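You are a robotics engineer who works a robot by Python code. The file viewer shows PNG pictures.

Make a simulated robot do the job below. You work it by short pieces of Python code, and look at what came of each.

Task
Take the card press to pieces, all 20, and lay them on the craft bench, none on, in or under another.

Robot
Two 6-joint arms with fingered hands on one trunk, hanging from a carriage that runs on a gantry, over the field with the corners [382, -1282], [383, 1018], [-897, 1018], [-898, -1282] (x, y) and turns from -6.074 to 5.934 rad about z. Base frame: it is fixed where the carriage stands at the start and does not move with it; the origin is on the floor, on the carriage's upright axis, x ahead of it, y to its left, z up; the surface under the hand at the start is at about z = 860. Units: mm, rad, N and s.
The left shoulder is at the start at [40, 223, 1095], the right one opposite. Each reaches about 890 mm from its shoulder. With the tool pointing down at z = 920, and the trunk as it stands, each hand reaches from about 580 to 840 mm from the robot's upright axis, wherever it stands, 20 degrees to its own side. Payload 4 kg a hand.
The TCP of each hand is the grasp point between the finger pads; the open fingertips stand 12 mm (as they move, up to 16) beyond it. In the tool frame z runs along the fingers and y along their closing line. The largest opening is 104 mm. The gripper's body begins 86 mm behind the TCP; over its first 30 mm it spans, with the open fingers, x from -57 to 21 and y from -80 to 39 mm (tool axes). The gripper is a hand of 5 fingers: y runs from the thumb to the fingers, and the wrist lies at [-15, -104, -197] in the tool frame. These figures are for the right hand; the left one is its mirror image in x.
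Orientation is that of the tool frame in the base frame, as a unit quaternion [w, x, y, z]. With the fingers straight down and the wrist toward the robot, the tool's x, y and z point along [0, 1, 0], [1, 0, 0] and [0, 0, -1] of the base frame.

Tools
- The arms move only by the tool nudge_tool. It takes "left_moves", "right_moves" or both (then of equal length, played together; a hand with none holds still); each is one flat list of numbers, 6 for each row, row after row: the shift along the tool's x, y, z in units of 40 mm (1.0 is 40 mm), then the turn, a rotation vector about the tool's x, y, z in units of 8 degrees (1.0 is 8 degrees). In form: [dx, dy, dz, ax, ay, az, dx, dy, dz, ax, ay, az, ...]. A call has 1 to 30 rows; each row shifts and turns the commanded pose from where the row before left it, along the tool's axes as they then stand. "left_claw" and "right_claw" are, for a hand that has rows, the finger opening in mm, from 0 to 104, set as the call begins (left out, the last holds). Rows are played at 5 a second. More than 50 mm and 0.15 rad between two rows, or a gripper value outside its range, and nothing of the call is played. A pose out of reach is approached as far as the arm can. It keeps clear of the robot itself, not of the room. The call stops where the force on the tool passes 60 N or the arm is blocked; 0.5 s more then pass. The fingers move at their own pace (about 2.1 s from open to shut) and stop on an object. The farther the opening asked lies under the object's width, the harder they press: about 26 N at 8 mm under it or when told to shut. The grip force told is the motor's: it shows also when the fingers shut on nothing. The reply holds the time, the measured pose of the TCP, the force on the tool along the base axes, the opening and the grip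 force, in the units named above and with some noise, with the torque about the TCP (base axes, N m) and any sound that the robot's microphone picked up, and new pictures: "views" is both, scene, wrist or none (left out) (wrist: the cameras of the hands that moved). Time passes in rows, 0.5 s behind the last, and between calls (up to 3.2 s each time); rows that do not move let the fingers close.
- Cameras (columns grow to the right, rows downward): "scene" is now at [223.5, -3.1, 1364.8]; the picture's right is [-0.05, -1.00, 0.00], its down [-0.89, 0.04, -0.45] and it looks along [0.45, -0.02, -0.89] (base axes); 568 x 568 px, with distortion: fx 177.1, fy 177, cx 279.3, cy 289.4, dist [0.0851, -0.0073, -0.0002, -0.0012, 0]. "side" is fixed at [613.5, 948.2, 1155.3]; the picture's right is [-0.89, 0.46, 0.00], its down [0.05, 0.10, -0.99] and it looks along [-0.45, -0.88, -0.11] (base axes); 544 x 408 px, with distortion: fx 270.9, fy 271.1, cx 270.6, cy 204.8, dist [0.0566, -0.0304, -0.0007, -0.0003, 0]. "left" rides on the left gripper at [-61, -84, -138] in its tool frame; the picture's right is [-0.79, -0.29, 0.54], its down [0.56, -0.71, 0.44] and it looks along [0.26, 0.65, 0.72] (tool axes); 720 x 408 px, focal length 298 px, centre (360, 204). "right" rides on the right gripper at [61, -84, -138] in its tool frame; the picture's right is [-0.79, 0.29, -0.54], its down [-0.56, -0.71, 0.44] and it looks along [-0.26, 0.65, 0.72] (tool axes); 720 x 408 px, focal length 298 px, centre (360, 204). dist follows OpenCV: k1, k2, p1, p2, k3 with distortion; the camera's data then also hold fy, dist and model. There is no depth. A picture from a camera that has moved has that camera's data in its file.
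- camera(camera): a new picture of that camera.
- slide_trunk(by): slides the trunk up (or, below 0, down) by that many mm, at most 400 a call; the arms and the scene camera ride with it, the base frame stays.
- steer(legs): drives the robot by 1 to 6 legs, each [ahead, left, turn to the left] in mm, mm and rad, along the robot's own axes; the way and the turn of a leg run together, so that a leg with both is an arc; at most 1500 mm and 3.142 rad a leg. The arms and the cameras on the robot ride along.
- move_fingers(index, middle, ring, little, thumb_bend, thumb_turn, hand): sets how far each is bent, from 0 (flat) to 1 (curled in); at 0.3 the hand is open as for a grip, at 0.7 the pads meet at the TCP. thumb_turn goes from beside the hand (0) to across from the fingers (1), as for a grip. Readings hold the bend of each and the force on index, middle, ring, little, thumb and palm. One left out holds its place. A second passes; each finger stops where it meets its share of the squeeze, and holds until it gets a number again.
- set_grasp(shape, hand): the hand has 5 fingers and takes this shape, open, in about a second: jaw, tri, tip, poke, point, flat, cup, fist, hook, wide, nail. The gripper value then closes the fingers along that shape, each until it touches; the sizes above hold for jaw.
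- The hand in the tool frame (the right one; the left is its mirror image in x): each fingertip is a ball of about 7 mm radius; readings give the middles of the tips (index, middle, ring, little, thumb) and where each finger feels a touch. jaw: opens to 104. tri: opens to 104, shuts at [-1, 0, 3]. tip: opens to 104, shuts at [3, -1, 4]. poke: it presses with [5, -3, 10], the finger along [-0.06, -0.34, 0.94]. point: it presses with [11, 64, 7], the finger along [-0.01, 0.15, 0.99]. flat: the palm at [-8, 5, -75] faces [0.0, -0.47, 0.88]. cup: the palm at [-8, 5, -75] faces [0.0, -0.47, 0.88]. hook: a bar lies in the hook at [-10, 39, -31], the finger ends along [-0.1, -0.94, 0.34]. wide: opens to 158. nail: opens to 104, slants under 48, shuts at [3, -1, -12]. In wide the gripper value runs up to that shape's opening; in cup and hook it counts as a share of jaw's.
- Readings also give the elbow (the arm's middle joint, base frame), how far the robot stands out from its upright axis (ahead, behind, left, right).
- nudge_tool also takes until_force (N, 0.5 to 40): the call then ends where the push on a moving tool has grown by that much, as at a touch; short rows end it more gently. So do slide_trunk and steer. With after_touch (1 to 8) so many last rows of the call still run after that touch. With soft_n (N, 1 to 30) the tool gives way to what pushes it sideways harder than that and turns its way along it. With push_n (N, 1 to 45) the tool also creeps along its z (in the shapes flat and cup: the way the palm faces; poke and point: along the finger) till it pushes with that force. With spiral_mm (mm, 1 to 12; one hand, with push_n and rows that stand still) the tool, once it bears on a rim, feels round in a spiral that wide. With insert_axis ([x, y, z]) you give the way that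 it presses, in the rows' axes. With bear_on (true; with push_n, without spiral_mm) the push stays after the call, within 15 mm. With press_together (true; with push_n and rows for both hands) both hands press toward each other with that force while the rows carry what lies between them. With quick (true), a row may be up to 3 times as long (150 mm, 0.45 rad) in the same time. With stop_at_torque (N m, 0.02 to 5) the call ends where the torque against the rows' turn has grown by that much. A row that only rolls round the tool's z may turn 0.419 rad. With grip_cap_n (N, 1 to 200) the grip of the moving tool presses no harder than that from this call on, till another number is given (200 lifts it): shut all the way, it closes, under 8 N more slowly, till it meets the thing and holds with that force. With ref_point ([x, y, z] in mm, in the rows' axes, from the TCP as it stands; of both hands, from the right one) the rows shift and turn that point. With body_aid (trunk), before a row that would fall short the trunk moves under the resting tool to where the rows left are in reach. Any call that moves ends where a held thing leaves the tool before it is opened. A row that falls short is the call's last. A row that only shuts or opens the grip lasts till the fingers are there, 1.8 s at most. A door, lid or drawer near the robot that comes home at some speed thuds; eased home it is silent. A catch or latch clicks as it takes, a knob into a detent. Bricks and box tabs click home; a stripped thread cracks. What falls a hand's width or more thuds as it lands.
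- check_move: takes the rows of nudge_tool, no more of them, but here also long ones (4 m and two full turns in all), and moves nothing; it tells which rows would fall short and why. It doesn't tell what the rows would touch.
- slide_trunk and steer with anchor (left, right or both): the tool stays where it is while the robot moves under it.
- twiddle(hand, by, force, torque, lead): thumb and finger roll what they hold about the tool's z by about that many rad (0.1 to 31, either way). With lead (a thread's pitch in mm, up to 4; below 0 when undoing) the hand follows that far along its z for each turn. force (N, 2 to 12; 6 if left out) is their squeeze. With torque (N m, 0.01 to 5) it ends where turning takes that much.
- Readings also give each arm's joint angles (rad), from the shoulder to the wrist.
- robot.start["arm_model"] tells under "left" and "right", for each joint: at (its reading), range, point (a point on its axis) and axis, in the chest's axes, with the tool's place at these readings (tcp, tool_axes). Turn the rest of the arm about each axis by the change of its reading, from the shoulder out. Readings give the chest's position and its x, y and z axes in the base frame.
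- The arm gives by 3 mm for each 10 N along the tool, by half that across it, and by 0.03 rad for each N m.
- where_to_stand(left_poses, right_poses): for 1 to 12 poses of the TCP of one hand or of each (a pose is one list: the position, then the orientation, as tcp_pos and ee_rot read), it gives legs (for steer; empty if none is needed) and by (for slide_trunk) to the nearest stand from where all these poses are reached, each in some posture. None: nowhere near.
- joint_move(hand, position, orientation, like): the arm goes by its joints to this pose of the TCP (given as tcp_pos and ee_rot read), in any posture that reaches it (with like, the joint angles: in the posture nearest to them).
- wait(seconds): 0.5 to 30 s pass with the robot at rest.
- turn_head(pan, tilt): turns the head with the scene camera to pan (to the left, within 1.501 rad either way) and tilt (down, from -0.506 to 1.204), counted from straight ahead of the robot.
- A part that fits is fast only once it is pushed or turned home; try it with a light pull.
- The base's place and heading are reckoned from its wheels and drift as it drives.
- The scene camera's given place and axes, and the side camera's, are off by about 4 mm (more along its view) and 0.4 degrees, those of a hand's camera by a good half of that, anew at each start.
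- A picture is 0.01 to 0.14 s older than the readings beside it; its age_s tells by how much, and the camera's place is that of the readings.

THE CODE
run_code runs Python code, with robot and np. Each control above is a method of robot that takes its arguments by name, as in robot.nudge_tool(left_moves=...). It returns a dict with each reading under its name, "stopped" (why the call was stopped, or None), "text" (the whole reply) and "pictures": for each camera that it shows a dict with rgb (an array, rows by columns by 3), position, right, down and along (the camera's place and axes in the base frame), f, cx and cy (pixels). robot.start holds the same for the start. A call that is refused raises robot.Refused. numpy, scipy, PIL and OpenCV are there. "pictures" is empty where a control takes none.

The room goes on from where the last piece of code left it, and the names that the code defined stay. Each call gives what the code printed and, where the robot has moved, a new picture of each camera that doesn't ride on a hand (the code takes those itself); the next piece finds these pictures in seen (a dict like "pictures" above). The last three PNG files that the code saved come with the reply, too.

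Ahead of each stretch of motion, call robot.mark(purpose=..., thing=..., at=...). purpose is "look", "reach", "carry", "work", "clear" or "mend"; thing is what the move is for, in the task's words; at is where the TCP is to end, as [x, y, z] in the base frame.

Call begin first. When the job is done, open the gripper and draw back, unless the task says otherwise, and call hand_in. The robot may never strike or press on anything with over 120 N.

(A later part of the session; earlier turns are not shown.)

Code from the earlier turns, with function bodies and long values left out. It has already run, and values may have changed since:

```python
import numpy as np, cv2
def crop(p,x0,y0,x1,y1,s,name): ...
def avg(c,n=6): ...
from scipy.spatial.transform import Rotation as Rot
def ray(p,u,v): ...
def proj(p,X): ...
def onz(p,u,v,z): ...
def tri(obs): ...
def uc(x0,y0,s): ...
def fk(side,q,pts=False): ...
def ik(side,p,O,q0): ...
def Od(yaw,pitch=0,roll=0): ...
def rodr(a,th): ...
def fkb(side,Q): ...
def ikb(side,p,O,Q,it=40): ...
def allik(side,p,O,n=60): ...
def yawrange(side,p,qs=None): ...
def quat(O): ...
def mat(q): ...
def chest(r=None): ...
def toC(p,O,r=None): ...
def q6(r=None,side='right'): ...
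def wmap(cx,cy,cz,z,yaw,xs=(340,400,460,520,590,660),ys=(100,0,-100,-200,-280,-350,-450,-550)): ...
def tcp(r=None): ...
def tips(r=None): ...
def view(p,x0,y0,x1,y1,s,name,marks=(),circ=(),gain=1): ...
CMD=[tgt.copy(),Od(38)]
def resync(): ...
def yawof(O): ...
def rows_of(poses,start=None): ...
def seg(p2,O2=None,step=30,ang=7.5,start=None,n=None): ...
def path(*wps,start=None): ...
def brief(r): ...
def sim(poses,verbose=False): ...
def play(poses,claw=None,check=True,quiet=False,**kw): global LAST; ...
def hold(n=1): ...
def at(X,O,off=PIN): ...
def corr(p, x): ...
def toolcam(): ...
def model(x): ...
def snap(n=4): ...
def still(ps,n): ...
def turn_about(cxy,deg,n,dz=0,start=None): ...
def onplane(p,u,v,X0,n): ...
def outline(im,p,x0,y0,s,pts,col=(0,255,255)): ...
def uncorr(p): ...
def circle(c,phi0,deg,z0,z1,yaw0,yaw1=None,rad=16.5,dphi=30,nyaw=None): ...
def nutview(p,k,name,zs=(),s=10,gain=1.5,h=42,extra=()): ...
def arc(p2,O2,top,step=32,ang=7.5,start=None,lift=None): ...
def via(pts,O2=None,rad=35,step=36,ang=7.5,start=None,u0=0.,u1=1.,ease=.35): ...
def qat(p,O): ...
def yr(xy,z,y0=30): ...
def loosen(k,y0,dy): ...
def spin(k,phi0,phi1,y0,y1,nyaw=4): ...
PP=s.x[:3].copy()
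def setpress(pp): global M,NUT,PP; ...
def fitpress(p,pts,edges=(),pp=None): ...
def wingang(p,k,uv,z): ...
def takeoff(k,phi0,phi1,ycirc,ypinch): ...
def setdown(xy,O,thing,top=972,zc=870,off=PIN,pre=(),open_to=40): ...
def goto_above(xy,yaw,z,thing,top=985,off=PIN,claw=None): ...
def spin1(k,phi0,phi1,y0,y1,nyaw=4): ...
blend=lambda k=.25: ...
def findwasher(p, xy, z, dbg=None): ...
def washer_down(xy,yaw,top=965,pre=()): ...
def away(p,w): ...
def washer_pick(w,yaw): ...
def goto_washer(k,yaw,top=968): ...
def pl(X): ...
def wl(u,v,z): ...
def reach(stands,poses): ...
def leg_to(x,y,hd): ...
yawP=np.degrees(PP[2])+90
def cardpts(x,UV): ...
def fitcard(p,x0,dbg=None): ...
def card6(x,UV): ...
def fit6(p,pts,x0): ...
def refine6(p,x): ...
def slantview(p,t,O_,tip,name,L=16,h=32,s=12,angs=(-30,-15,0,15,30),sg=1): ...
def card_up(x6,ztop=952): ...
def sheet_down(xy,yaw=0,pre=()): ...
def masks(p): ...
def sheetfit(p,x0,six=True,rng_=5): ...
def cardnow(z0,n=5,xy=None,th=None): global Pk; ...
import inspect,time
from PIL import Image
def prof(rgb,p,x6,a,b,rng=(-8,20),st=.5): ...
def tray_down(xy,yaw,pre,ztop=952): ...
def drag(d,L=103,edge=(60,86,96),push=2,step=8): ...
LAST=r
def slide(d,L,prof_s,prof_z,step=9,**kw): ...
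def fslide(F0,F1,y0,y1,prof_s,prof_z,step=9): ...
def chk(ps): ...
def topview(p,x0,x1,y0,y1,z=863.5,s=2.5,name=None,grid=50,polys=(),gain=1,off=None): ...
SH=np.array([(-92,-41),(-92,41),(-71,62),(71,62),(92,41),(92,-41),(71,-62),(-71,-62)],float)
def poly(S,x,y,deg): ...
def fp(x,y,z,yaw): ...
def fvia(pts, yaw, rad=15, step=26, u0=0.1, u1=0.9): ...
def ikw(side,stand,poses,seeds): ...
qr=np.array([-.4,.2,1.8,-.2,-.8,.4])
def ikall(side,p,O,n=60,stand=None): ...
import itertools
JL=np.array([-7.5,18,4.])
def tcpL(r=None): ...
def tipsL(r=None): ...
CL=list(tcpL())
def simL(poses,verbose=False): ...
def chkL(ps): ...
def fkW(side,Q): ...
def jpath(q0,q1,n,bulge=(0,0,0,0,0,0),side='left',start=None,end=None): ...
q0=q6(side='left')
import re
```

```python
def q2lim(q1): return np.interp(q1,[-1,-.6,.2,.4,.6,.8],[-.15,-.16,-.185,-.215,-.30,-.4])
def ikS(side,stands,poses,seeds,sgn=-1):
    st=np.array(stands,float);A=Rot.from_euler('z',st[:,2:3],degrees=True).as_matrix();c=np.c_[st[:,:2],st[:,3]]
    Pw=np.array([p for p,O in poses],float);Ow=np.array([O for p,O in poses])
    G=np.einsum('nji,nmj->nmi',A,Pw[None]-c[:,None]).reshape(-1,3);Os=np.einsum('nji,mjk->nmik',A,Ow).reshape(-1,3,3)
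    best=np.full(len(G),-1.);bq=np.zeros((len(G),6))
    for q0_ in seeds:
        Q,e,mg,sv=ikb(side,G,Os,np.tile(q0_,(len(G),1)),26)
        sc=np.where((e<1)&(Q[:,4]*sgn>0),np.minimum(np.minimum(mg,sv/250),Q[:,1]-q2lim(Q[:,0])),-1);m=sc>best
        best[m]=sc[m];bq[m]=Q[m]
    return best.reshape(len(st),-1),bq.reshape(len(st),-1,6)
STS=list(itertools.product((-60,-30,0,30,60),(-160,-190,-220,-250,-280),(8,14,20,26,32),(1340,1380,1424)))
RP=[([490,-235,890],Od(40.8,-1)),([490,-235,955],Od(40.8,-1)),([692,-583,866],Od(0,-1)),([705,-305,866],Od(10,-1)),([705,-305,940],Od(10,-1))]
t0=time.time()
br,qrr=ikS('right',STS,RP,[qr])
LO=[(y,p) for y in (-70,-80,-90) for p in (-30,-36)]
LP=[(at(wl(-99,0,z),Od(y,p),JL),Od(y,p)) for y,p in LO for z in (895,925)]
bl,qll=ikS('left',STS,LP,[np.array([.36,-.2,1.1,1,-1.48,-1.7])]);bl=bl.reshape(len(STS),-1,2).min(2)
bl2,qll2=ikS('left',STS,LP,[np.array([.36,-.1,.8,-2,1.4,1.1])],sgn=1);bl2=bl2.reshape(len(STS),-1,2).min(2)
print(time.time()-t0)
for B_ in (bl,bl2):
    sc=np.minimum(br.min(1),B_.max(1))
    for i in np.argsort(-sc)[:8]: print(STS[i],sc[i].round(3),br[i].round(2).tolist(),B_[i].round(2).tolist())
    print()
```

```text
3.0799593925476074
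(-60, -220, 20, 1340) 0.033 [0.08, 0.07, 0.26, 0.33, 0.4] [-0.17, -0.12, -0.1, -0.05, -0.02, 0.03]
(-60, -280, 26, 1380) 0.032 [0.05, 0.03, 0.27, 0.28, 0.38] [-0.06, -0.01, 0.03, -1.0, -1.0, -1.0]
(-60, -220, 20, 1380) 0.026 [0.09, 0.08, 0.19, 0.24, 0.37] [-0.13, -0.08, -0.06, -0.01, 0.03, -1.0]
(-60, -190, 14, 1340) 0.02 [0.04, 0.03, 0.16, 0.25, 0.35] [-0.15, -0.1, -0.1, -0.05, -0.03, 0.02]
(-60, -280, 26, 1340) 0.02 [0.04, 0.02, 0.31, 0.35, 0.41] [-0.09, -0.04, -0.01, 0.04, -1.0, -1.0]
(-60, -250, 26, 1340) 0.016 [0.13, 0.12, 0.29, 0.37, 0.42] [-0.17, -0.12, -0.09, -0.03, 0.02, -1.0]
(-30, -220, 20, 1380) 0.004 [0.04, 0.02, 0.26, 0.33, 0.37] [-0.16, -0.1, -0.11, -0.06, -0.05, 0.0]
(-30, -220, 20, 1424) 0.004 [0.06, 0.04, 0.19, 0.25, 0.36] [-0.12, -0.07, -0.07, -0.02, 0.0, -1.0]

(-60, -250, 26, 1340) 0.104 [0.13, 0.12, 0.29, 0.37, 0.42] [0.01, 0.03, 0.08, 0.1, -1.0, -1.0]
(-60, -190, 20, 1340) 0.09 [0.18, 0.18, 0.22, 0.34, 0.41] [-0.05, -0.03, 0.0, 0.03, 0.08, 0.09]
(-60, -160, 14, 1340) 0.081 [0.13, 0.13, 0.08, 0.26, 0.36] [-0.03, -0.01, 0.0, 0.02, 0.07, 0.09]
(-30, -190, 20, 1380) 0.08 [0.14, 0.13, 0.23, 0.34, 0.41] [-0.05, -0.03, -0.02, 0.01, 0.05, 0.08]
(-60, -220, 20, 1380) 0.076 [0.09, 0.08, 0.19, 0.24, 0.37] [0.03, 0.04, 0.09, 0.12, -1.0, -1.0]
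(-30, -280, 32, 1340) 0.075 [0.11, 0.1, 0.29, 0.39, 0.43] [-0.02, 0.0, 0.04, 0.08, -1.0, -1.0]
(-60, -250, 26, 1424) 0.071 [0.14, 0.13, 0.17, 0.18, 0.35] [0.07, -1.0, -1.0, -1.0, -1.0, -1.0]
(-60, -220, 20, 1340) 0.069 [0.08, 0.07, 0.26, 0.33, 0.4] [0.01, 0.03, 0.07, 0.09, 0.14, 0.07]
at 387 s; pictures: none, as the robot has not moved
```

```python
PL=np.array([-11,63,0.])
STS=[(-15,-160,17,1424),(-15,-160,17,1380),(-15,-160,17,1340)]+list(itertools.product((-60,-40,-15,10),(-160,-180,-200,-220),(11,14,17,20,23),(1340,1380,1424)))
br,qrr=ikS('right',STS,RP,[qr])
LO=[(y,p) for y in (-70,-80,-88) for p in (-24,-32)]
LP=[(at(wl(-99,10,z),Od(y,p),PL),Od(y,p)) for y,p in LO for z in (895,925)]
bl,qll=ikS('left',STS,LP,[np.array([.36,-.2,1.1,1,-1.48,-1.7])]);bl=bl.reshape(len(STS),-1,2).min(2)
bl2,qll2=ikS('left',STS,LP,[np.array([.36,-.1,.8,-2,1.4,1.1])],sgn=1);bl2=bl2.reshape(len(STS),-1,2).min(2)
for B_ in (bl,bl2):
    sc=np.minimum(br.min(1),B_.max(1))
    for i in [0,1,2]+list(np.argsort(-sc)[:10]): print(STS[i],sc[i].round(3),br[i].round(2).tolist(),B_[i].round(2).tolist())
    print()
```

```text
(-15, -160, 17, 1424) 0.006 [0.16, 0.15, 0.11, 0.28, 0.38] [-0.16, -0.09, -0.11, -0.04, -0.07, 0.01]
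(-15, -160, 17, 1380) -0.041 [0.15, 0.15, 0.22, 0.35, 0.4] [-0.2, -0.13, -0.15, -0.08, -0.12, -0.04]
(-15, -160, 17, 1340) -0.079 [0.15, 0.15, 0.27, 0.39, 0.42] [-1.0, -0.16, -0.19, -0.11, -0.15, -0.08]
(-60, -200, 20, 1340) 0.078 [0.14, 0.14, 0.23, 0.34, 0.41] [-0.14, -0.08, -0.06, 0.0, 0.01, 0.08]
(-60, -220, 20, 1380) 0.076 [0.09, 0.08, 0.19, 0.24, 0.37] [-0.06, -0.0, 0.02, 0.09, -1.0, -1.0]
(-60, -200, 17, 1380) 0.07 [0.09, 0.07, 0.11, 0.19, 0.34] [-0.07, -0.01, 0.0, 0.07, 0.07, -1.0]
(-60, -200, 17, 1340) 0.064 [0.08, 0.06, 0.22, 0.29, 0.38] [-0.1, -0.03, -0.03, 0.04, 0.04, 0.1]
(-40, -220, 23, 1340) 0.061 [0.12, 0.11, 0.29, 0.38, 0.43] [-0.15, -0.08, -0.08, -0.01, -0.01, 0.06]
(-60, -180, 14, 1340) 0.06 [0.07, 0.06, 0.14, 0.25, 0.36] [-0.1, -0.04, -0.04, 0.02, 0.02, 0.09]
(-60, -180, 17, 1340) 0.06 [0.14, 0.13, 0.18, 0.3, 0.39] [-0.15, -0.08, -0.08, -0.01, -0.01, 0.06]
(-60, -220, 20, 1340) 0.058 [0.08, 0.07, 0.26, 0.33, 0.4] [-0.09, -0.03, -0.01, 0.05, 0.06, 0.05]
(-40, -180, 17, 1380) 0.057 [0.12, 0.11, 0.18, 0.3, 0.4] [-0.13, -0.06, -0.08, -0.01, -0.02, 0.06]
(-15, -220, 23, 1380) 0.047 [0.08, 0.06, 0.27, 0.35, 0.39] [-0.14, -0.07, -0.09, -0.02, -0.03, 0.05]

(-15, -160, 17, 1424) 0.1 [0.16, 0.15, 0.11, 0.28, 0.38] [0.02, 0.05, 0.05, 0.08, 0.1, -1.0]
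(-15, -160, 17, 1380) 0.103 [0.15, 0.15, 0.22, 0.35, 0.4] [0.01, 0.03, 0.03, 0.06, 0.06, 0.1]
(-15, -160, 17, 1340) 0.075 [0.15, 0.15, 0.27, 0.39, 0.42] [-0.01, 0.02, 0.02, 0.04, 0.04, 0.07]
(-60, -200, 20, 1340) 0.14 [0.14, 0.14, 0.23, 0.34, 0.41] [0.05, 0.07, 0.11, 0.14, 0.14, -1.0]
(-60, -180, 20, 1340) 0.138 [0.21, 0.22, 0.21, 0.34, 0.41] [0.01, 0.03, 0.07, 0.1, 0.14, -1.0]
(-60, -200, 20, 1380) 0.136 [0.15, 0.14, 0.16, 0.25, 0.38] [0.06, 0.09, 0.14, -1.0, -1.0, -1.0]
(-40, -180, 20, 1340) 0.134 [0.19, 0.19, 0.25, 0.38, 0.43] [0.0, 0.02, 0.04, 0.07, 0.09, 0.13]
(-60, -180, 17, 1340) 0.134 [0.14, 0.13, 0.18, 0.3, 0.39] [0.05, 0.07, 0.1, 0.13, 0.16, 0.09]
(-60, -220, 23, 1340) 0.127 [0.15, 0.15, 0.26, 0.36, 0.42] [0.06, 0.08, 0.13, 0.12, -1.0, -1.0]
(-60, -200, 23, 1340) 0.121 [0.22, 0.23, 0.24, 0.36, 0.43] [0.01, 0.04, 0.08, 0.12, 0.05, -1.0]
(-60, -160, 17, 1340) 0.119 [0.2, 0.21, 0.14, 0.31, 0.39] [0.01, 0.03, 0.06, 0.09, 0.12, 0.1]
(-40, -160, 17, 1340) 0.116 [0.18, 0.18, 0.22, 0.37, 0.43] [0.0, 0.02, 0.03, 0.06, 0.08, 0.12]
(-40, -180, 20, 1380) 0.115 [0.18, 0.19, 0.2, 0.33, 0.41] [0.02, 0.04, 0.06, 0.1, 0.12, -1.0]
at 387 s; pictures: none, as the robot has not moved
```

```python
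STS=list(itertools.product((-80,-65,-50,-35),(-200,-215,-230,-245,-260),(18,21,24,27),(1340,1360,1380,1400,1424)))
RP=[([490,-235,890],Od(40.8,-2)),([490,-235,958],Od(40.8,-2)),([692,-583,866],Od(0,-2)),([705,-305,866],Od(0,-2)),([705,-305,940],Od(0,-2)),fp(692,-725,866,-20),fp(692,-444,866,0),fp(705,-166,866,30),fp(560,-440,866,5)]
br,qrr=ikS('right',STS,RP,[qr])
LP=[(at(wl(-99,10,z),Od(y,p),PL),Od(y,p)) for y,p in ((-82,-30),) for z in (895,935)]
bl,qll=ikS('left',STS,LP,[np.array([.36,-.2,1.1,1,-1.48,-1.7])])
sc=np.minimum(br.min(1),bl.min(1))
for i in list(np.argsort(-sc)[:12]): print(STS[i],sc[i].round(3),br[i].round(2).tolist(),bl[i].round(2).tolist(),qll[i,0].round(2).tolist())
```

```text
(-80, -230, 21, 1340) 0.102 [0.11, 0.1, 0.23, 0.25, 0.35, 0.3, 0.4, 0.21, 0.36] [0.1, 0.11] [0.77, -0.21, 0.62, 1.01, -1.55, -1.74]
(-65, -245, 24, 1340) 0.086 [0.11, 0.1, 0.28, 0.32, 0.4, 0.29, 0.4, 0.2, 0.35] [0.1, 0.09] [0.77, -0.23, 0.61, 0.99, -1.58, -1.76]
(-80, -215, 18, 1360) 0.081 [0.09, 0.08, 0.12, 0.15, 0.31, 0.28, 0.38, 0.2, 0.38] [0.11, 0.11] [0.73, -0.19, 0.64, 1.03, -1.52, -1.76]
(-80, -215, 18, 1340) 0.08 [0.09, 0.08, 0.18, 0.21, 0.33, 0.29, 0.4, 0.2, 0.37] [0.14, 0.09] [0.67, -0.2, 0.82, 1.01, -1.58, -1.66]
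(-65, -230, 21, 1360) 0.075 [0.09, 0.07, 0.24, 0.27, 0.37, 0.29, 0.39, 0.18, 0.37] [0.11, 0.09] [0.72, -0.21, 0.64, 1.01, -1.55, -1.77]
(-80, -215, 21, 1340) 0.071 [0.15, 0.15, 0.21, 0.27, 0.36, 0.28, 0.39, 0.23, 0.36] [0.12, 0.07] [0.75, -0.24, 0.66, 0.99, -1.55, -1.72]
(-65, -230, 21, 1340) 0.069 [0.09, 0.07, 0.26, 0.3, 0.39, 0.3, 0.4, 0.18, 0.36] [0.11, 0.07] [0.66, -0.22, 0.82, 0.99, -1.61, -1.67]
(-50, -245, 24, 1360) 0.069 [0.09, 0.07, 0.28, 0.32, 0.39, 0.29, 0.39, 0.16, 0.36] [0.11, 0.07] [0.72, -0.22, 0.64, 0.99, -1.58, -1.79]
(-80, -200, 18, 1360) 0.069 [0.13, 0.13, 0.07, 0.17, 0.32, 0.26, 0.38, 0.22, 0.38] [0.12, 0.08] [0.71, -0.21, 0.67, 1.01, -1.51, -1.74]
(-50, -260, 27, 1340) 0.067 [0.1, 0.09, 0.3, 0.36, 0.42, 0.27, 0.4, 0.19, 0.33] [0.09, 0.07] [0.78, -0.25, 0.6, 0.97, -1.61, -1.78]
(-65, -200, 18, 1380) 0.062 [0.12, 0.1, 0.11, 0.19, 0.34, 0.25, 0.37, 0.19, 0.37] [0.12, 0.06] [0.67, -0.21, 0.67, 1.01, -1.5, -1.77]
(-80, -200, 18, 1340) 0.057 [0.13, 0.13, 0.15, 0.23, 0.34, 0.28, 0.39, 0.22, 0.37] [0.1, 0.06] [0.65, -0.22, 0.84, 0.99, -1.57, -1.65]
at 387 s; pictures: none, as the robot has not moved
```

```python
a=fvia([[386,-638,882],[408,-528,882],[408,-522,872]],-20,rad=10,step=26)+[fp(408,-522,868,-20),fp(408,-522,865.3,-20),fp(405,-522,865.2,-20),fp(399,-523,865.2,-20),fp(393,-524,865.2,-20),fp(391,-524,865.2,-20),fp(391,-524,869,-20),fp(392,-522,880,-20)]
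c=chk(a);print(c,sim(a),len(a))
if c.startswith('every'):
    robot.mark(purpose='mend',thing='pink sheet 2',at=a[-3][0].tolist())
    r=play(a)
    Pk=snap(4);view(Pk,0,0,720,408,2,'a.png');
    ps=avg('scene',8); topview(ps,270,640,-740,-230,name='c.png',polys=[poly(SH,533,-600,-90),poly(SH,396,-486,-81)]);
```

```text
every row is in reach (np.float64(0.1849460512567036), np.float64(49.46369136113708), np.float64(4.788454646667145e-13)) 15
t 391.0 stop: None | tcp [ 292.6 -474.4  859.5] yaw -19.8 d [-3.2  1.9 -1.5] | F [-0.1, -0.1, 0.5] T [-0.01, -0.02, 0.0] | w 96.1 g 0.0 ff [0.1, 0.0, 0.1, 0.0, 0.0, 0.1]
   > right joints allow a turn about the tool's z of: [1.745, -3.142]
at 391 s; pictures: scene, side, a.png, c.png
```

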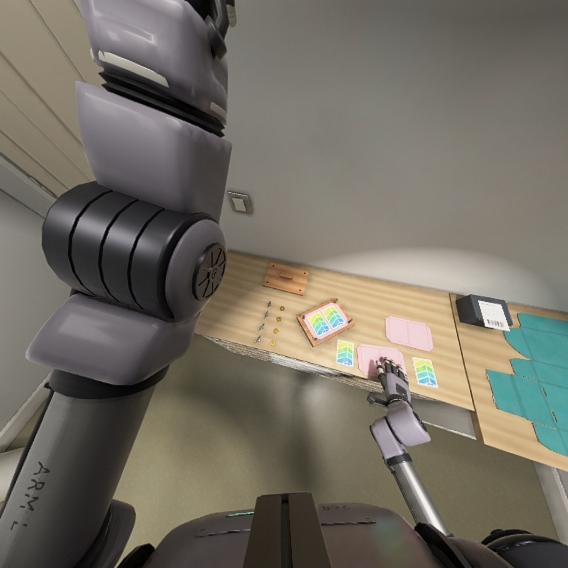

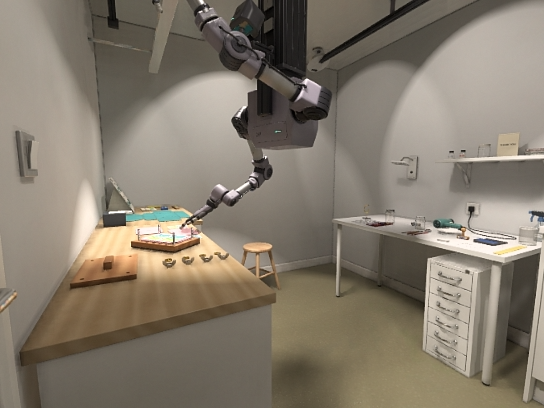

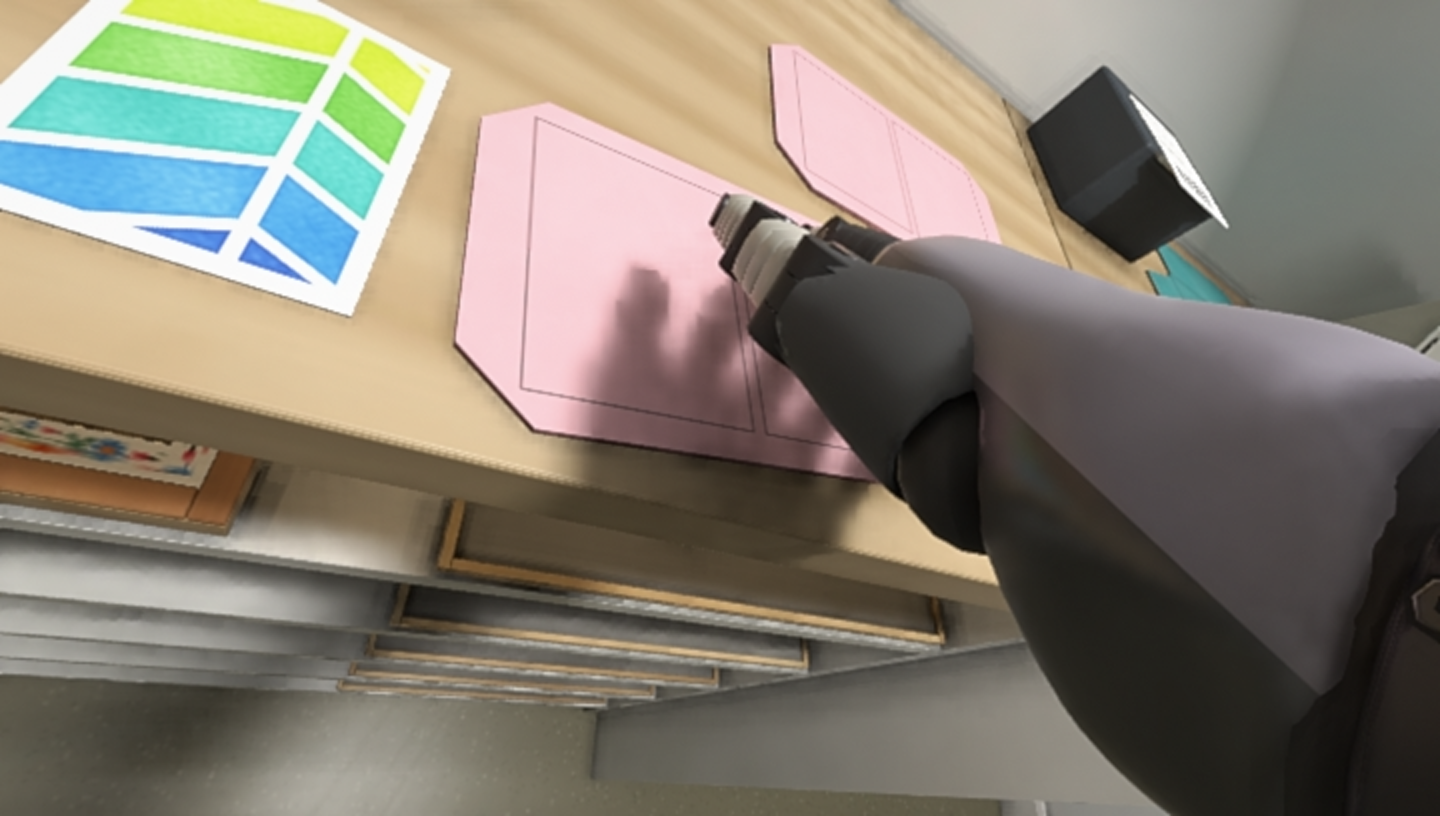

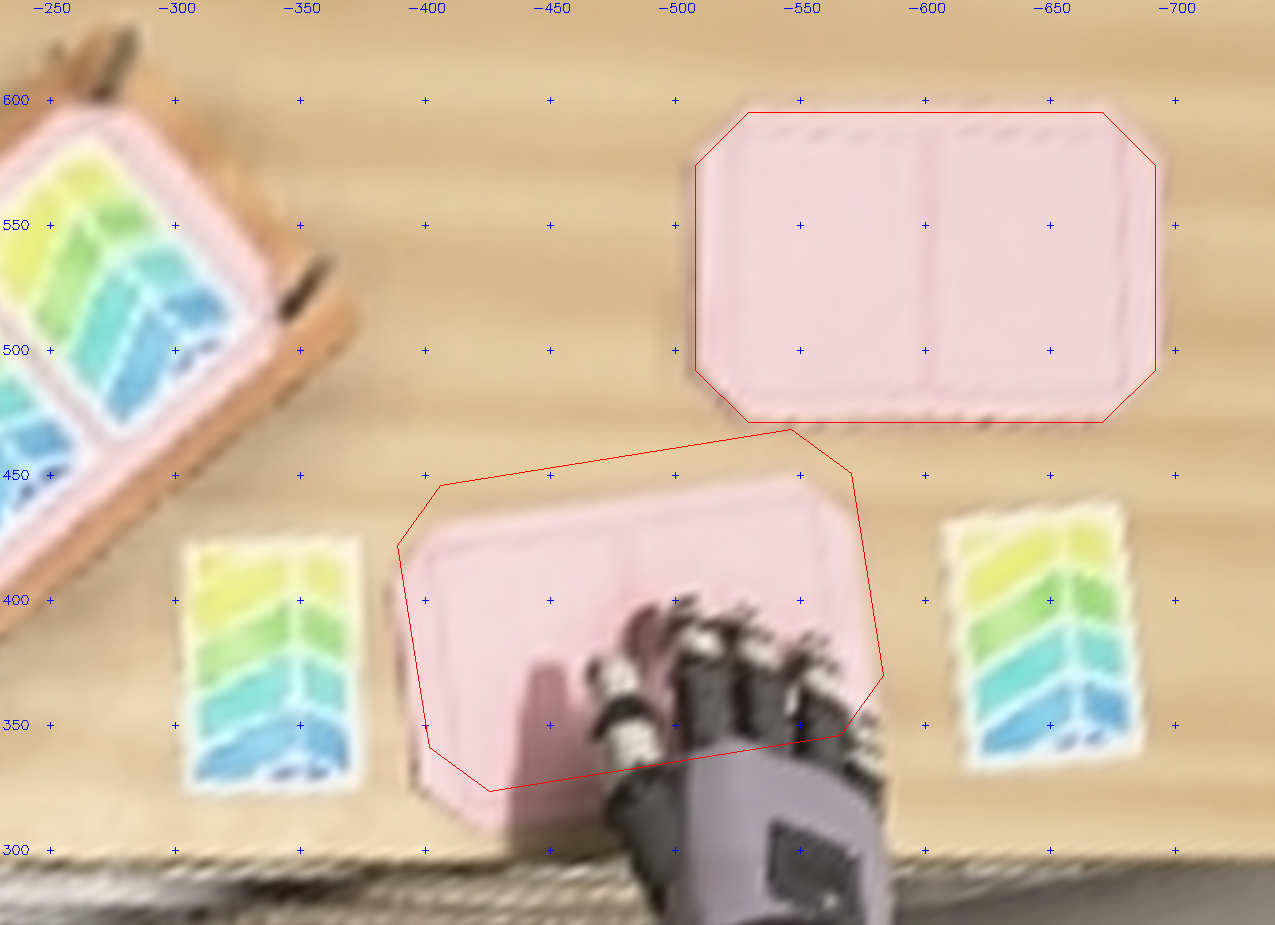

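```python
NS=(-75,-228,21,1345)
def predrive(p,O):
    c,A=chest();A2=Rot.from_euler('z',NS[2],degrees=True).as_matrix();c2=np.array([NS[0],NS[1],NS[3]])
    return A@A2.T@(np.array(p,float)-c2)+c,A@A2.T@O
def briefL(r):
    p,O=tcpL(r);print('   L tcp',p.round(1),'d',(p-CL[0]).round(1),'F',r['left_ft_force'],'ff',r['left_finger forces'],'touch',r.get('left_touch'))
def chk2(pl_,pr):
    a={}
    if pl_: a['left_moves']=rows_of(pl_,start=tuple(CL))
    if pr: a['right_moves']=rows_of(pr)
    return [l for l in robot.check_move(**a)['text'].split('\n') if 'fingertips at' not in l]
def play2(pl_,pr=None,claw=None,check=True,**kw):
    global LAST
    if pl_ and pr:
        n=max(len(pl_),len(pr));pl_=still(pl_,n-len(pl_));pr=still(pr,n-len(pr))
    if check:
        t=chk2(pl_,pr)
        if any('short' in l for l in t): raise Exception(t)
    a=dict(kw)
    if pl_: a['left_moves']=rows_of(pl_,start=tuple(CL))
    if pr: a['right_moves']=rows_of(pr)
    if claw is not None: a['right_claw']=float(claw)
    r=robot.nudge_tool(**a);LAST=r
    if pl_: CL[0],CL[1]=np.array(pl_[-1][0],float),pl_[-1][1]
    if pr: CMD[0],CMD[1]=np.array(pr[-1][0],float),pr[-1][1]
    brief(r);briefL(r)
    if r['stopped'] or 'push_n' in kw:
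        if pr: resync()
        if pl_: CL[0],CL[1]=tcpL()
    return r
OL=Od(-82,-30);OR=Od(yawP,-2.0)
hL=predrive(at(wl(-99,10,895)+[-8,45,50],OL,PL),OL);hR=predrive([*PP[:2],975],OR)
print(hL[0],hR[0])
sol=[o for o in ikall('left',*hL) if o[0][4]<0];print(sol)
pl_=jpath(q6(side='left'),sol[0][0],26,(0,.2,.3,0,0,0),start=CL)
pr=via([CMD[0]+[8,4,70],[440,-340,1030],hR[0]],hR[1],rad=80,step=21,ang=5,u0=.1,u1=.95,ease=.5);print(len(pr))
pr=still(pr,26-len(pr))
print(simL(pl_),sim(pr),chk2(pl_,pr))
pp=[tuple(CL)]+pl_
print([ (int(np.linalg.norm(b[0]-a[0])),round(Rot.from_matrix(b[1]@a[1].T).magnitude(),2)) for a,b in zip(pp,pp[1:])])
print([p.round().tolist() for p,O in pl_[::2]])
```

```text
[498.  -22.3 992.9] [ 546.6 -208.3 1054.4]
[(array([ 0.7, -0.2,  1. ,  1.1, -1.7, -1.6]), np.float64(0.24764649703310612), np.float64(58.61269799245053))]
26
([0.04, 53.27, 0.0], [0.66, -0.15, 0.98, 1.05, -1.73, -1.55]) (np.float64(0.1460114261828389), np.float64(54.877529879465534), np.float64(4.934765282892771e-13)) ['every row is in reach']
[(11, 0.04), (12, 0.04), (13, 0.04), (15, 0.05), (17, 0.05), (20, 0.06), (22, 0.07), (25, 0.08), (27, 0.09), (30, 0.09), (33, 0.1), (35, 0.11), (38, 0.11), (41, 0.12), (43, 0.12), (45, 0.12), (45, 0.11), (43, 0.1), (41, 0.09), (37, 0.08), (33, 0.07), (29, 0.06), (25, 0.06), (22, 0.05), (20, 0.04), (19, 0.04)]
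[[568.0, 76.0, 1610.0], [575.0, 93.0, 1593.0], [584.0, 115.0, 1570.0], [592.0, 142.0, 1537.0], [600.0, 169.0, 1492.0], [605.0, 188.0, 1432.0], [607.0, 191.0, 1358.0], [603.0, 173.0, 1274.0], [591.0, 138.0, 1192.0], [571.0, 95.0, 1121.0], [548.0, 53.0, 1067.0], [526.0, 19.0, 1030.0], [507.0, -9.0, 1004.0]]
at 391 s; pictures: scene, side
```

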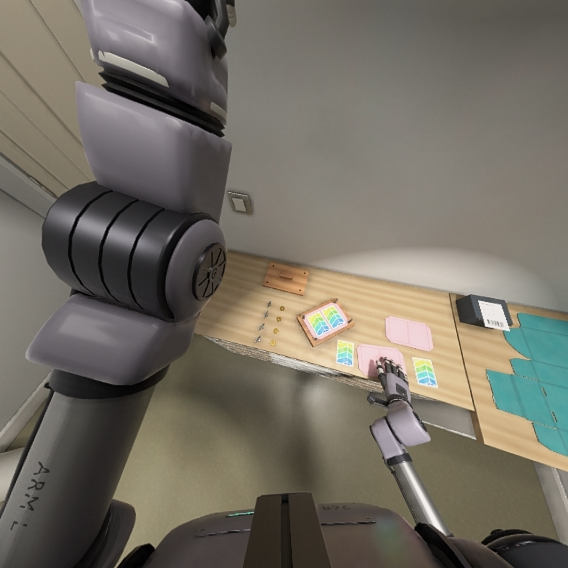

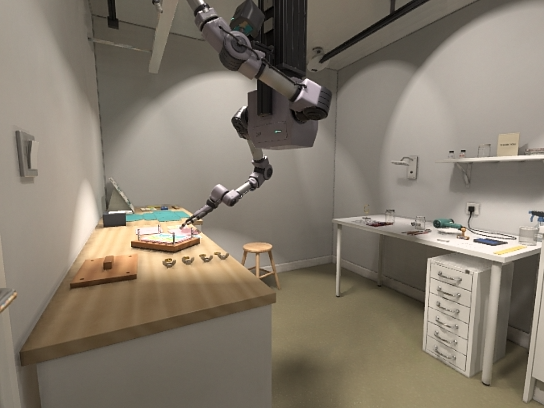

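```python
robot.mark(purpose='reach',thing='pink sheet 3 with two cards',at=[490,-235,892])
r=play2(pl_,pr)
r=robot.set_grasp(shape='wide',hand='right');LAST=r
r=robot.set_grasp(shape='point',hand='left');LAST=r
print(r['left_fingertips'],r['left_bend'],tipsL(),r['right_fingertips'],r['right_width'])
print(leg_to(*NS[:3]))
pL=avg('left',4);Image.fromarray(pL['rgb']).resize((1440,816),Image.LANCZOS).save('b.png')
Pk=snap(4);view(Pk,0,0,720,408,2,'a.png');
```

```text
t 396.8 stop: None | tcp [ 547.5 -205.5 1051.7] yaw 36.7 d [ 0.9  2.8 -2.7] | F [0.1, 0.5, 0.4] T [0.02, 0.0, 0.01] | w 96.1 g 0.1 ff [0.1, 0.0, 0.1, 0.0, 0.0, 0.0]
   > left joints allow a turn about the tool's z of: [0.349, -0.698]
   > right joints allow a turn about the tool's z of: [0.175, -1.222]
   L tcp [496.9 -20.2 995.1] d [-1.1  2.1  2.2] F [-0.5, -0.5, 0.3] ff [0.0, 0.0, 0.1, 0.0, 0.0, 0.1] touch None
[[-10.8, 62.8, 1.4], [9.8, -7.6, -55.2], [26.2, -11.0, -56.2], [41.8, -11.6, -61.8], [-20.6, 33.4, -28.5]] [0.27, 0.98, 0.96, 0.96, 0.94, 0.83] [[ 490.4  -76.3 1024.8]
 [ 504.6   14.2 1038.4]
 [ 520.7   18.8 1037.6]
 [ 536.    23.2 1042.2]
 [ 477.7  -36.7 1035.9]] [[13.7, 85.4, -17.2], [-10.3, 86.0, -17.4], [-33.8, 86.5, -19.9], [-59.5, 77.6, -40.6], [1.3, -85.2, -14.4]] 157.6
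[-78.5656897667449, -44.611920029823594, 0.07133620497237969]
at 399 s; pictures: scene, side, b.png, a.png
```

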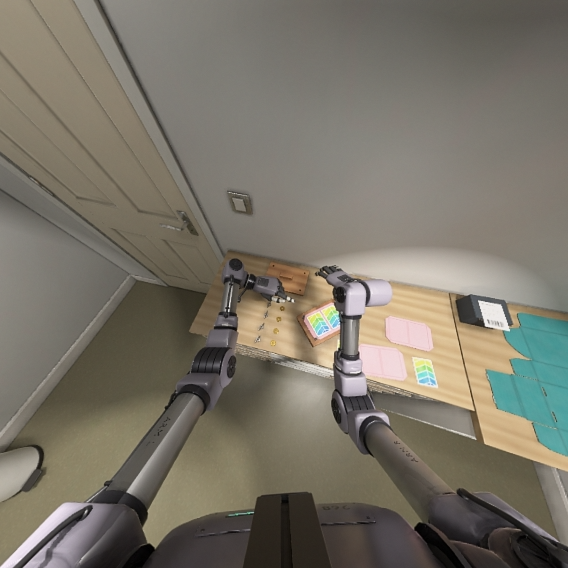

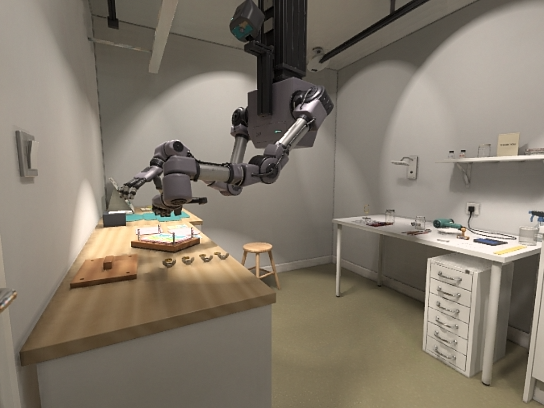

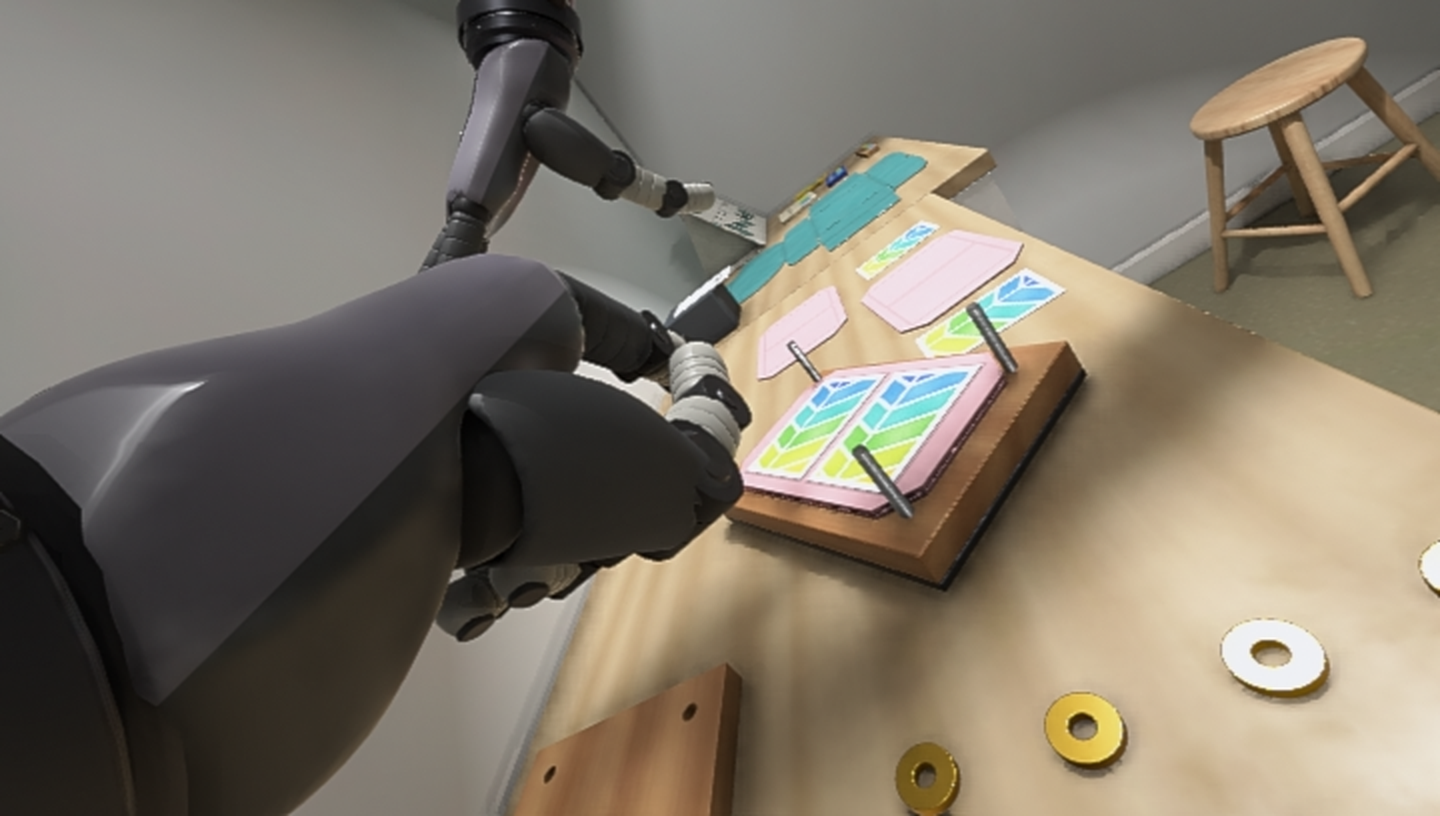

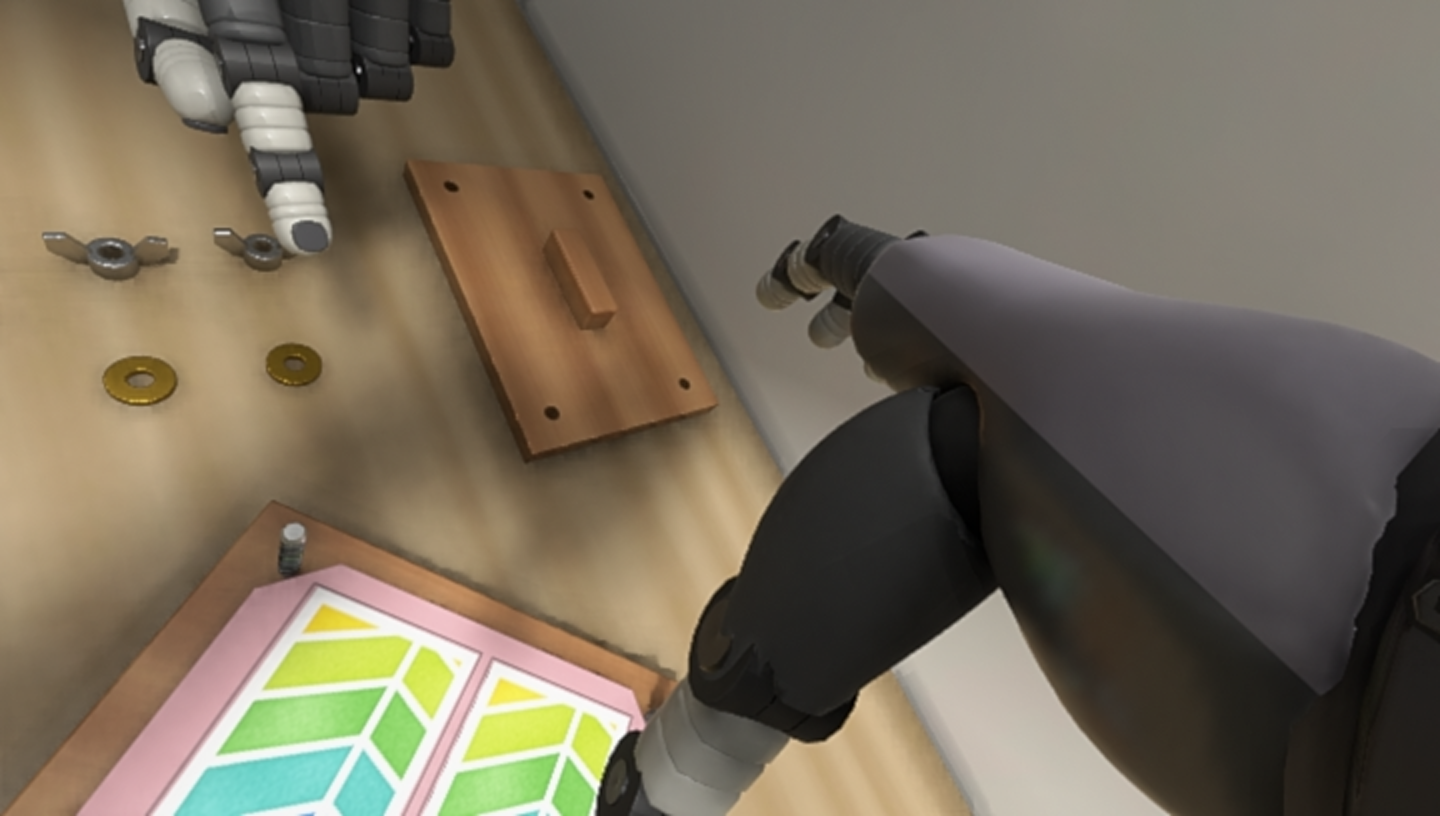

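```python
def ride(fn):
    global LAST
    rel=[toC(*CMD),toC(*CL)]
    r=fn();LAST=r;c,A=chest()
    for C_,(p,O) in zip((CMD,CL),rel): C_[0],C_[1]=A@p+c,A@O
    brief(r);briefL(r);print(c,np.degrees(np.arctan2(A[1,0],A[0,0])))
    return r
r=ride(lambda:robot.steer(legs=[leg_to(*NS[:3])]))
if not r['stopped']:
    r=ride(lambda:robot.slide_trunk(by=float(NS[3]-chest()[0][2])))
print(tipsL()[0],pl(tipsL()[0]),pl(tcp()[0]))
print(robot.check_move(right_moves=[0]*6,left_moves=[0]*6)['text'],tips(),tipsL())
x6,e=cardnow(898,n=8)
view(Pk,0,0,720,408,2,'a.png',marks=[tipsL()[0]]+[wl(a,b,936) for a in(-88,88) for b in(-54,54)]+[wl(a,b,887.7) for a in(-110,110) for b in(-76,76)]);
pL=avg('left',4);view(pL,0,0,720,408,2,'b.png',marks=[wl(a,b,936) for a in(-88,88) for b in(-54,54)]+[wl(a,b,887.7) for a in(-110,110) for b in(-76,76)]);
```

```text
t 400.7 stop: None | tcp [ 489.4 -233.2 1052.4] yaw 40.8 d [ 1.   1.9 -1.7] | F [-0.2, -0.1, -0.6] T [0.04, -0.02, 0.02] | w 157.6 g 0.0 ff [0.0, 0.0, 0.0, 0.0, 0.0, 0.0]
   L tcp [425.6 -52.8 993.7] d [-0.9  0.3  1.1] F [-1.1, -0.2, 0.0] ff [0.0, 0.1, 0.0, 0.1, 0.0, 0.0] touch None
[ -75.4 -227.7 1424.2] 21.04491549417267
t 402.2 stop: None | tcp [ 489.3 -234.8  972.6] yaw 40.8 d [ 0.2  1.7 -4.1] | F [0.0, 0.1, -0.6] T [-0.02, 0.02, 0.01] | w 157.6 g 0.1 ff [0.0, 0.1, 0.1, 0.0, 0.0, 0.0]
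   L tcp [425.7 -52.9 915. ] d [-1.5  1.5 -0.2] F [-0.3, -0.5, 0.1] ff [0.0, 0.0, 0.0, 0.0, 0.0, 0.0] touch None
[ -74.8 -229.1 1346.7] 21.050262708150385
[ 422.4 -106.   943.5] [-141.7   34.4  943.5] [ -0.5   0.9 972.6]
every row is in reach
left fingertips at the last pose, as now bent (base frame): [[422.0, -107.0, 943.0], [431.0, -17.0, 961.0], [446.0, -9.0, 964.0], [461.0, -4.0, 967.0], [410.0, -68.0, 954.0]]
right fingertips at the last pose, as now bent (base frame): [[544.0, -168.0, 993.0], [561.0, -185.0, 992.0], [576.0, -204.0, 995.0], [587.0, -229.0, 1015.0], [424.0, -289.0, 985.0]] [[ 544.7 -169.   992.2]
 [ 560.8 -186.8  992.2]
 [ 576.5 -204.3  994.6]
 [ 586.3 -230.1 1014.8]
 [ 423.8 -289.8  984.7]] [[ 422.4 -106.   943.5]
 [ 431.1  -16.8  960.4]
 [ 446.5   -9.9  964.1]
 [ 461.1   -4.   967.3]
 [ 410.4  -68.6  953.8]]
sheet [  1.5  -1.8 899.6] [-49.78, -0.41, -1.44] 149 0.1 tool c/far/near [[-2.6, -4.7, 72.9], [-3.3, 57.2, 76.1], [-1.9, -66.6, 69.6]]
at 402 s; pictures: scene, side, a.png, b.png
```

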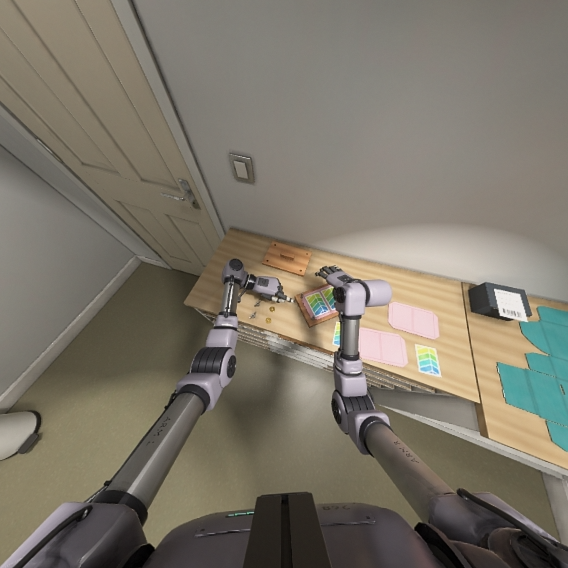

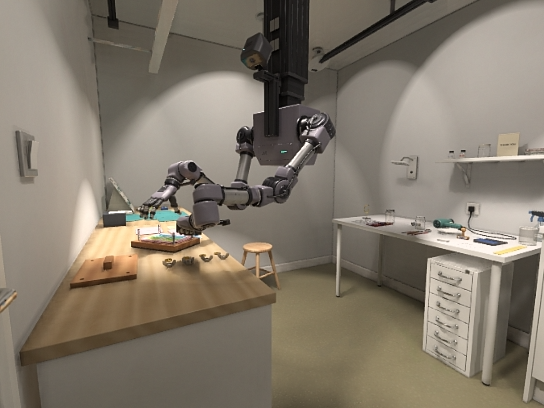

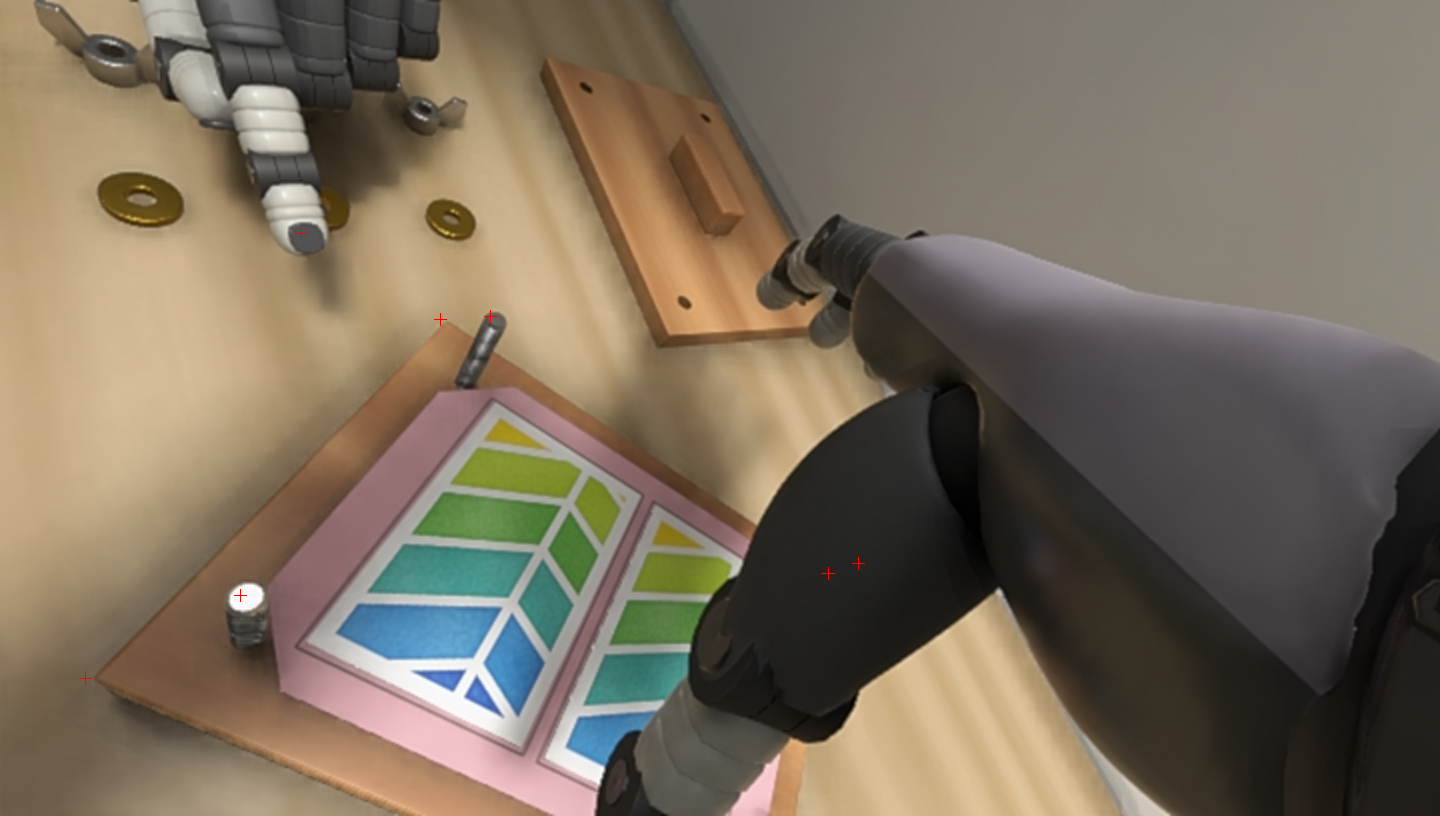

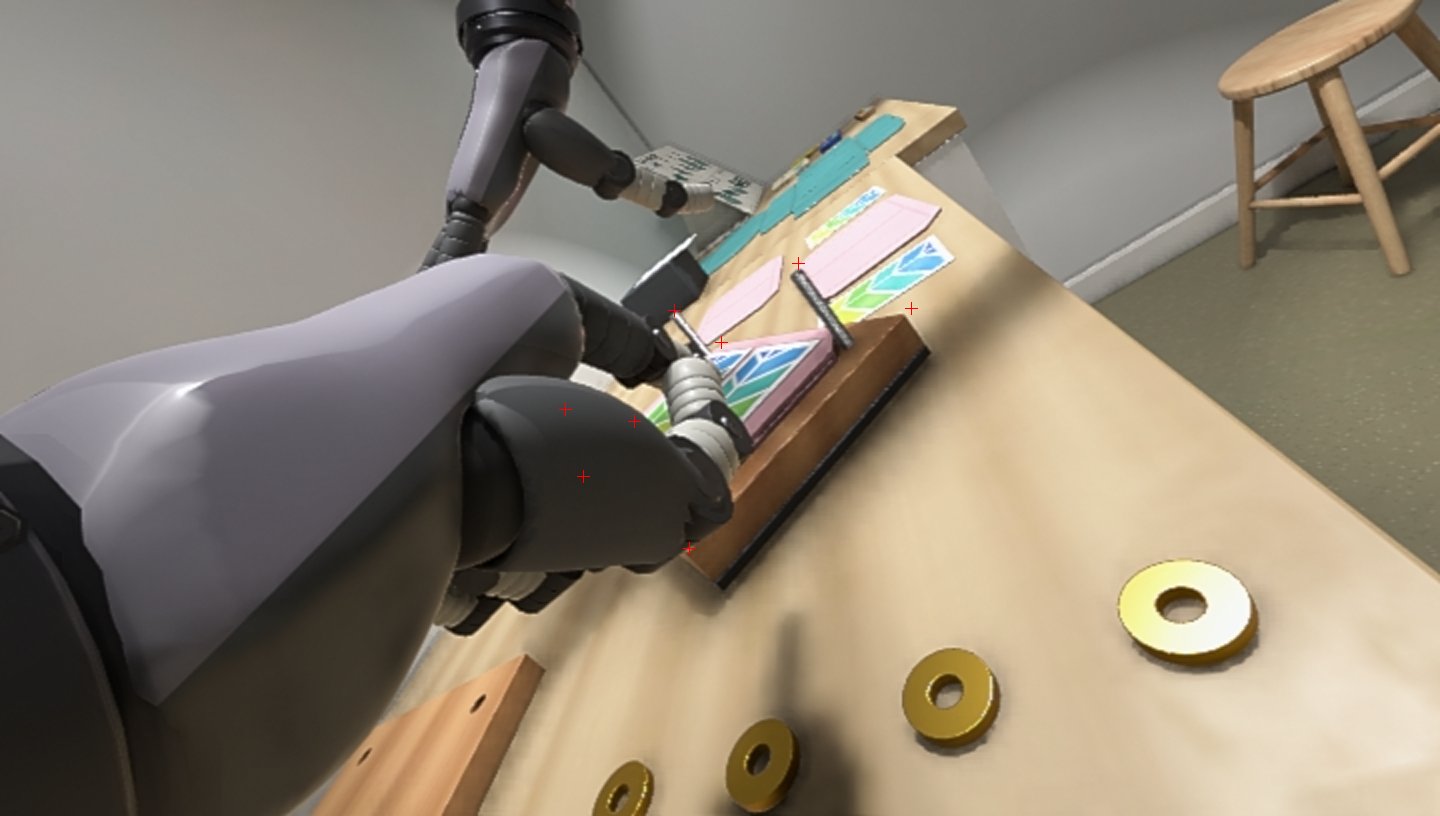

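```python
print(proj(Pk,tipsL()[0]))
im=view(Pk,105,30,205,140,10,None,marks=[tipsL()[0]],gain=1.2)
uv=(proj(Pk,tipsL()[0])[0]-[105,30]+.5)*10-.5;dist=(tipsL()[0]-Pk['position'])@Pk['along'];print(dist)
cv2.circle(im,(int(uv[0]),int(uv[1])),int(7/dist*298*10),(0,255,0),1)
Image.fromarray(im).save('a.png')
pd=avg('side',12);crop(pd,140,180,260,280,10,'c.png')
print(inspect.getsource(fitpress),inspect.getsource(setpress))
```

```text
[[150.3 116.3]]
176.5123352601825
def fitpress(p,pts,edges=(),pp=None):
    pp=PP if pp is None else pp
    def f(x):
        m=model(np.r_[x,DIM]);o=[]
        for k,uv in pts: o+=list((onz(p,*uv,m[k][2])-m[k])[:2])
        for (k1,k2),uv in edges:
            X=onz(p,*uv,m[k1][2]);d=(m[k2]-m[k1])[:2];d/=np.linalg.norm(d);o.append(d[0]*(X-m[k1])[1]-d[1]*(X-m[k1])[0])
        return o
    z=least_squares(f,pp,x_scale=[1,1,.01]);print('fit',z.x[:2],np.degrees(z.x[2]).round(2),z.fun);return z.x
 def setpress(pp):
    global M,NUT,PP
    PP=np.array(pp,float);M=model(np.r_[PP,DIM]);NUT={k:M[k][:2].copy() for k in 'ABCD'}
at 402 s; pictures: a.png, c.png
```

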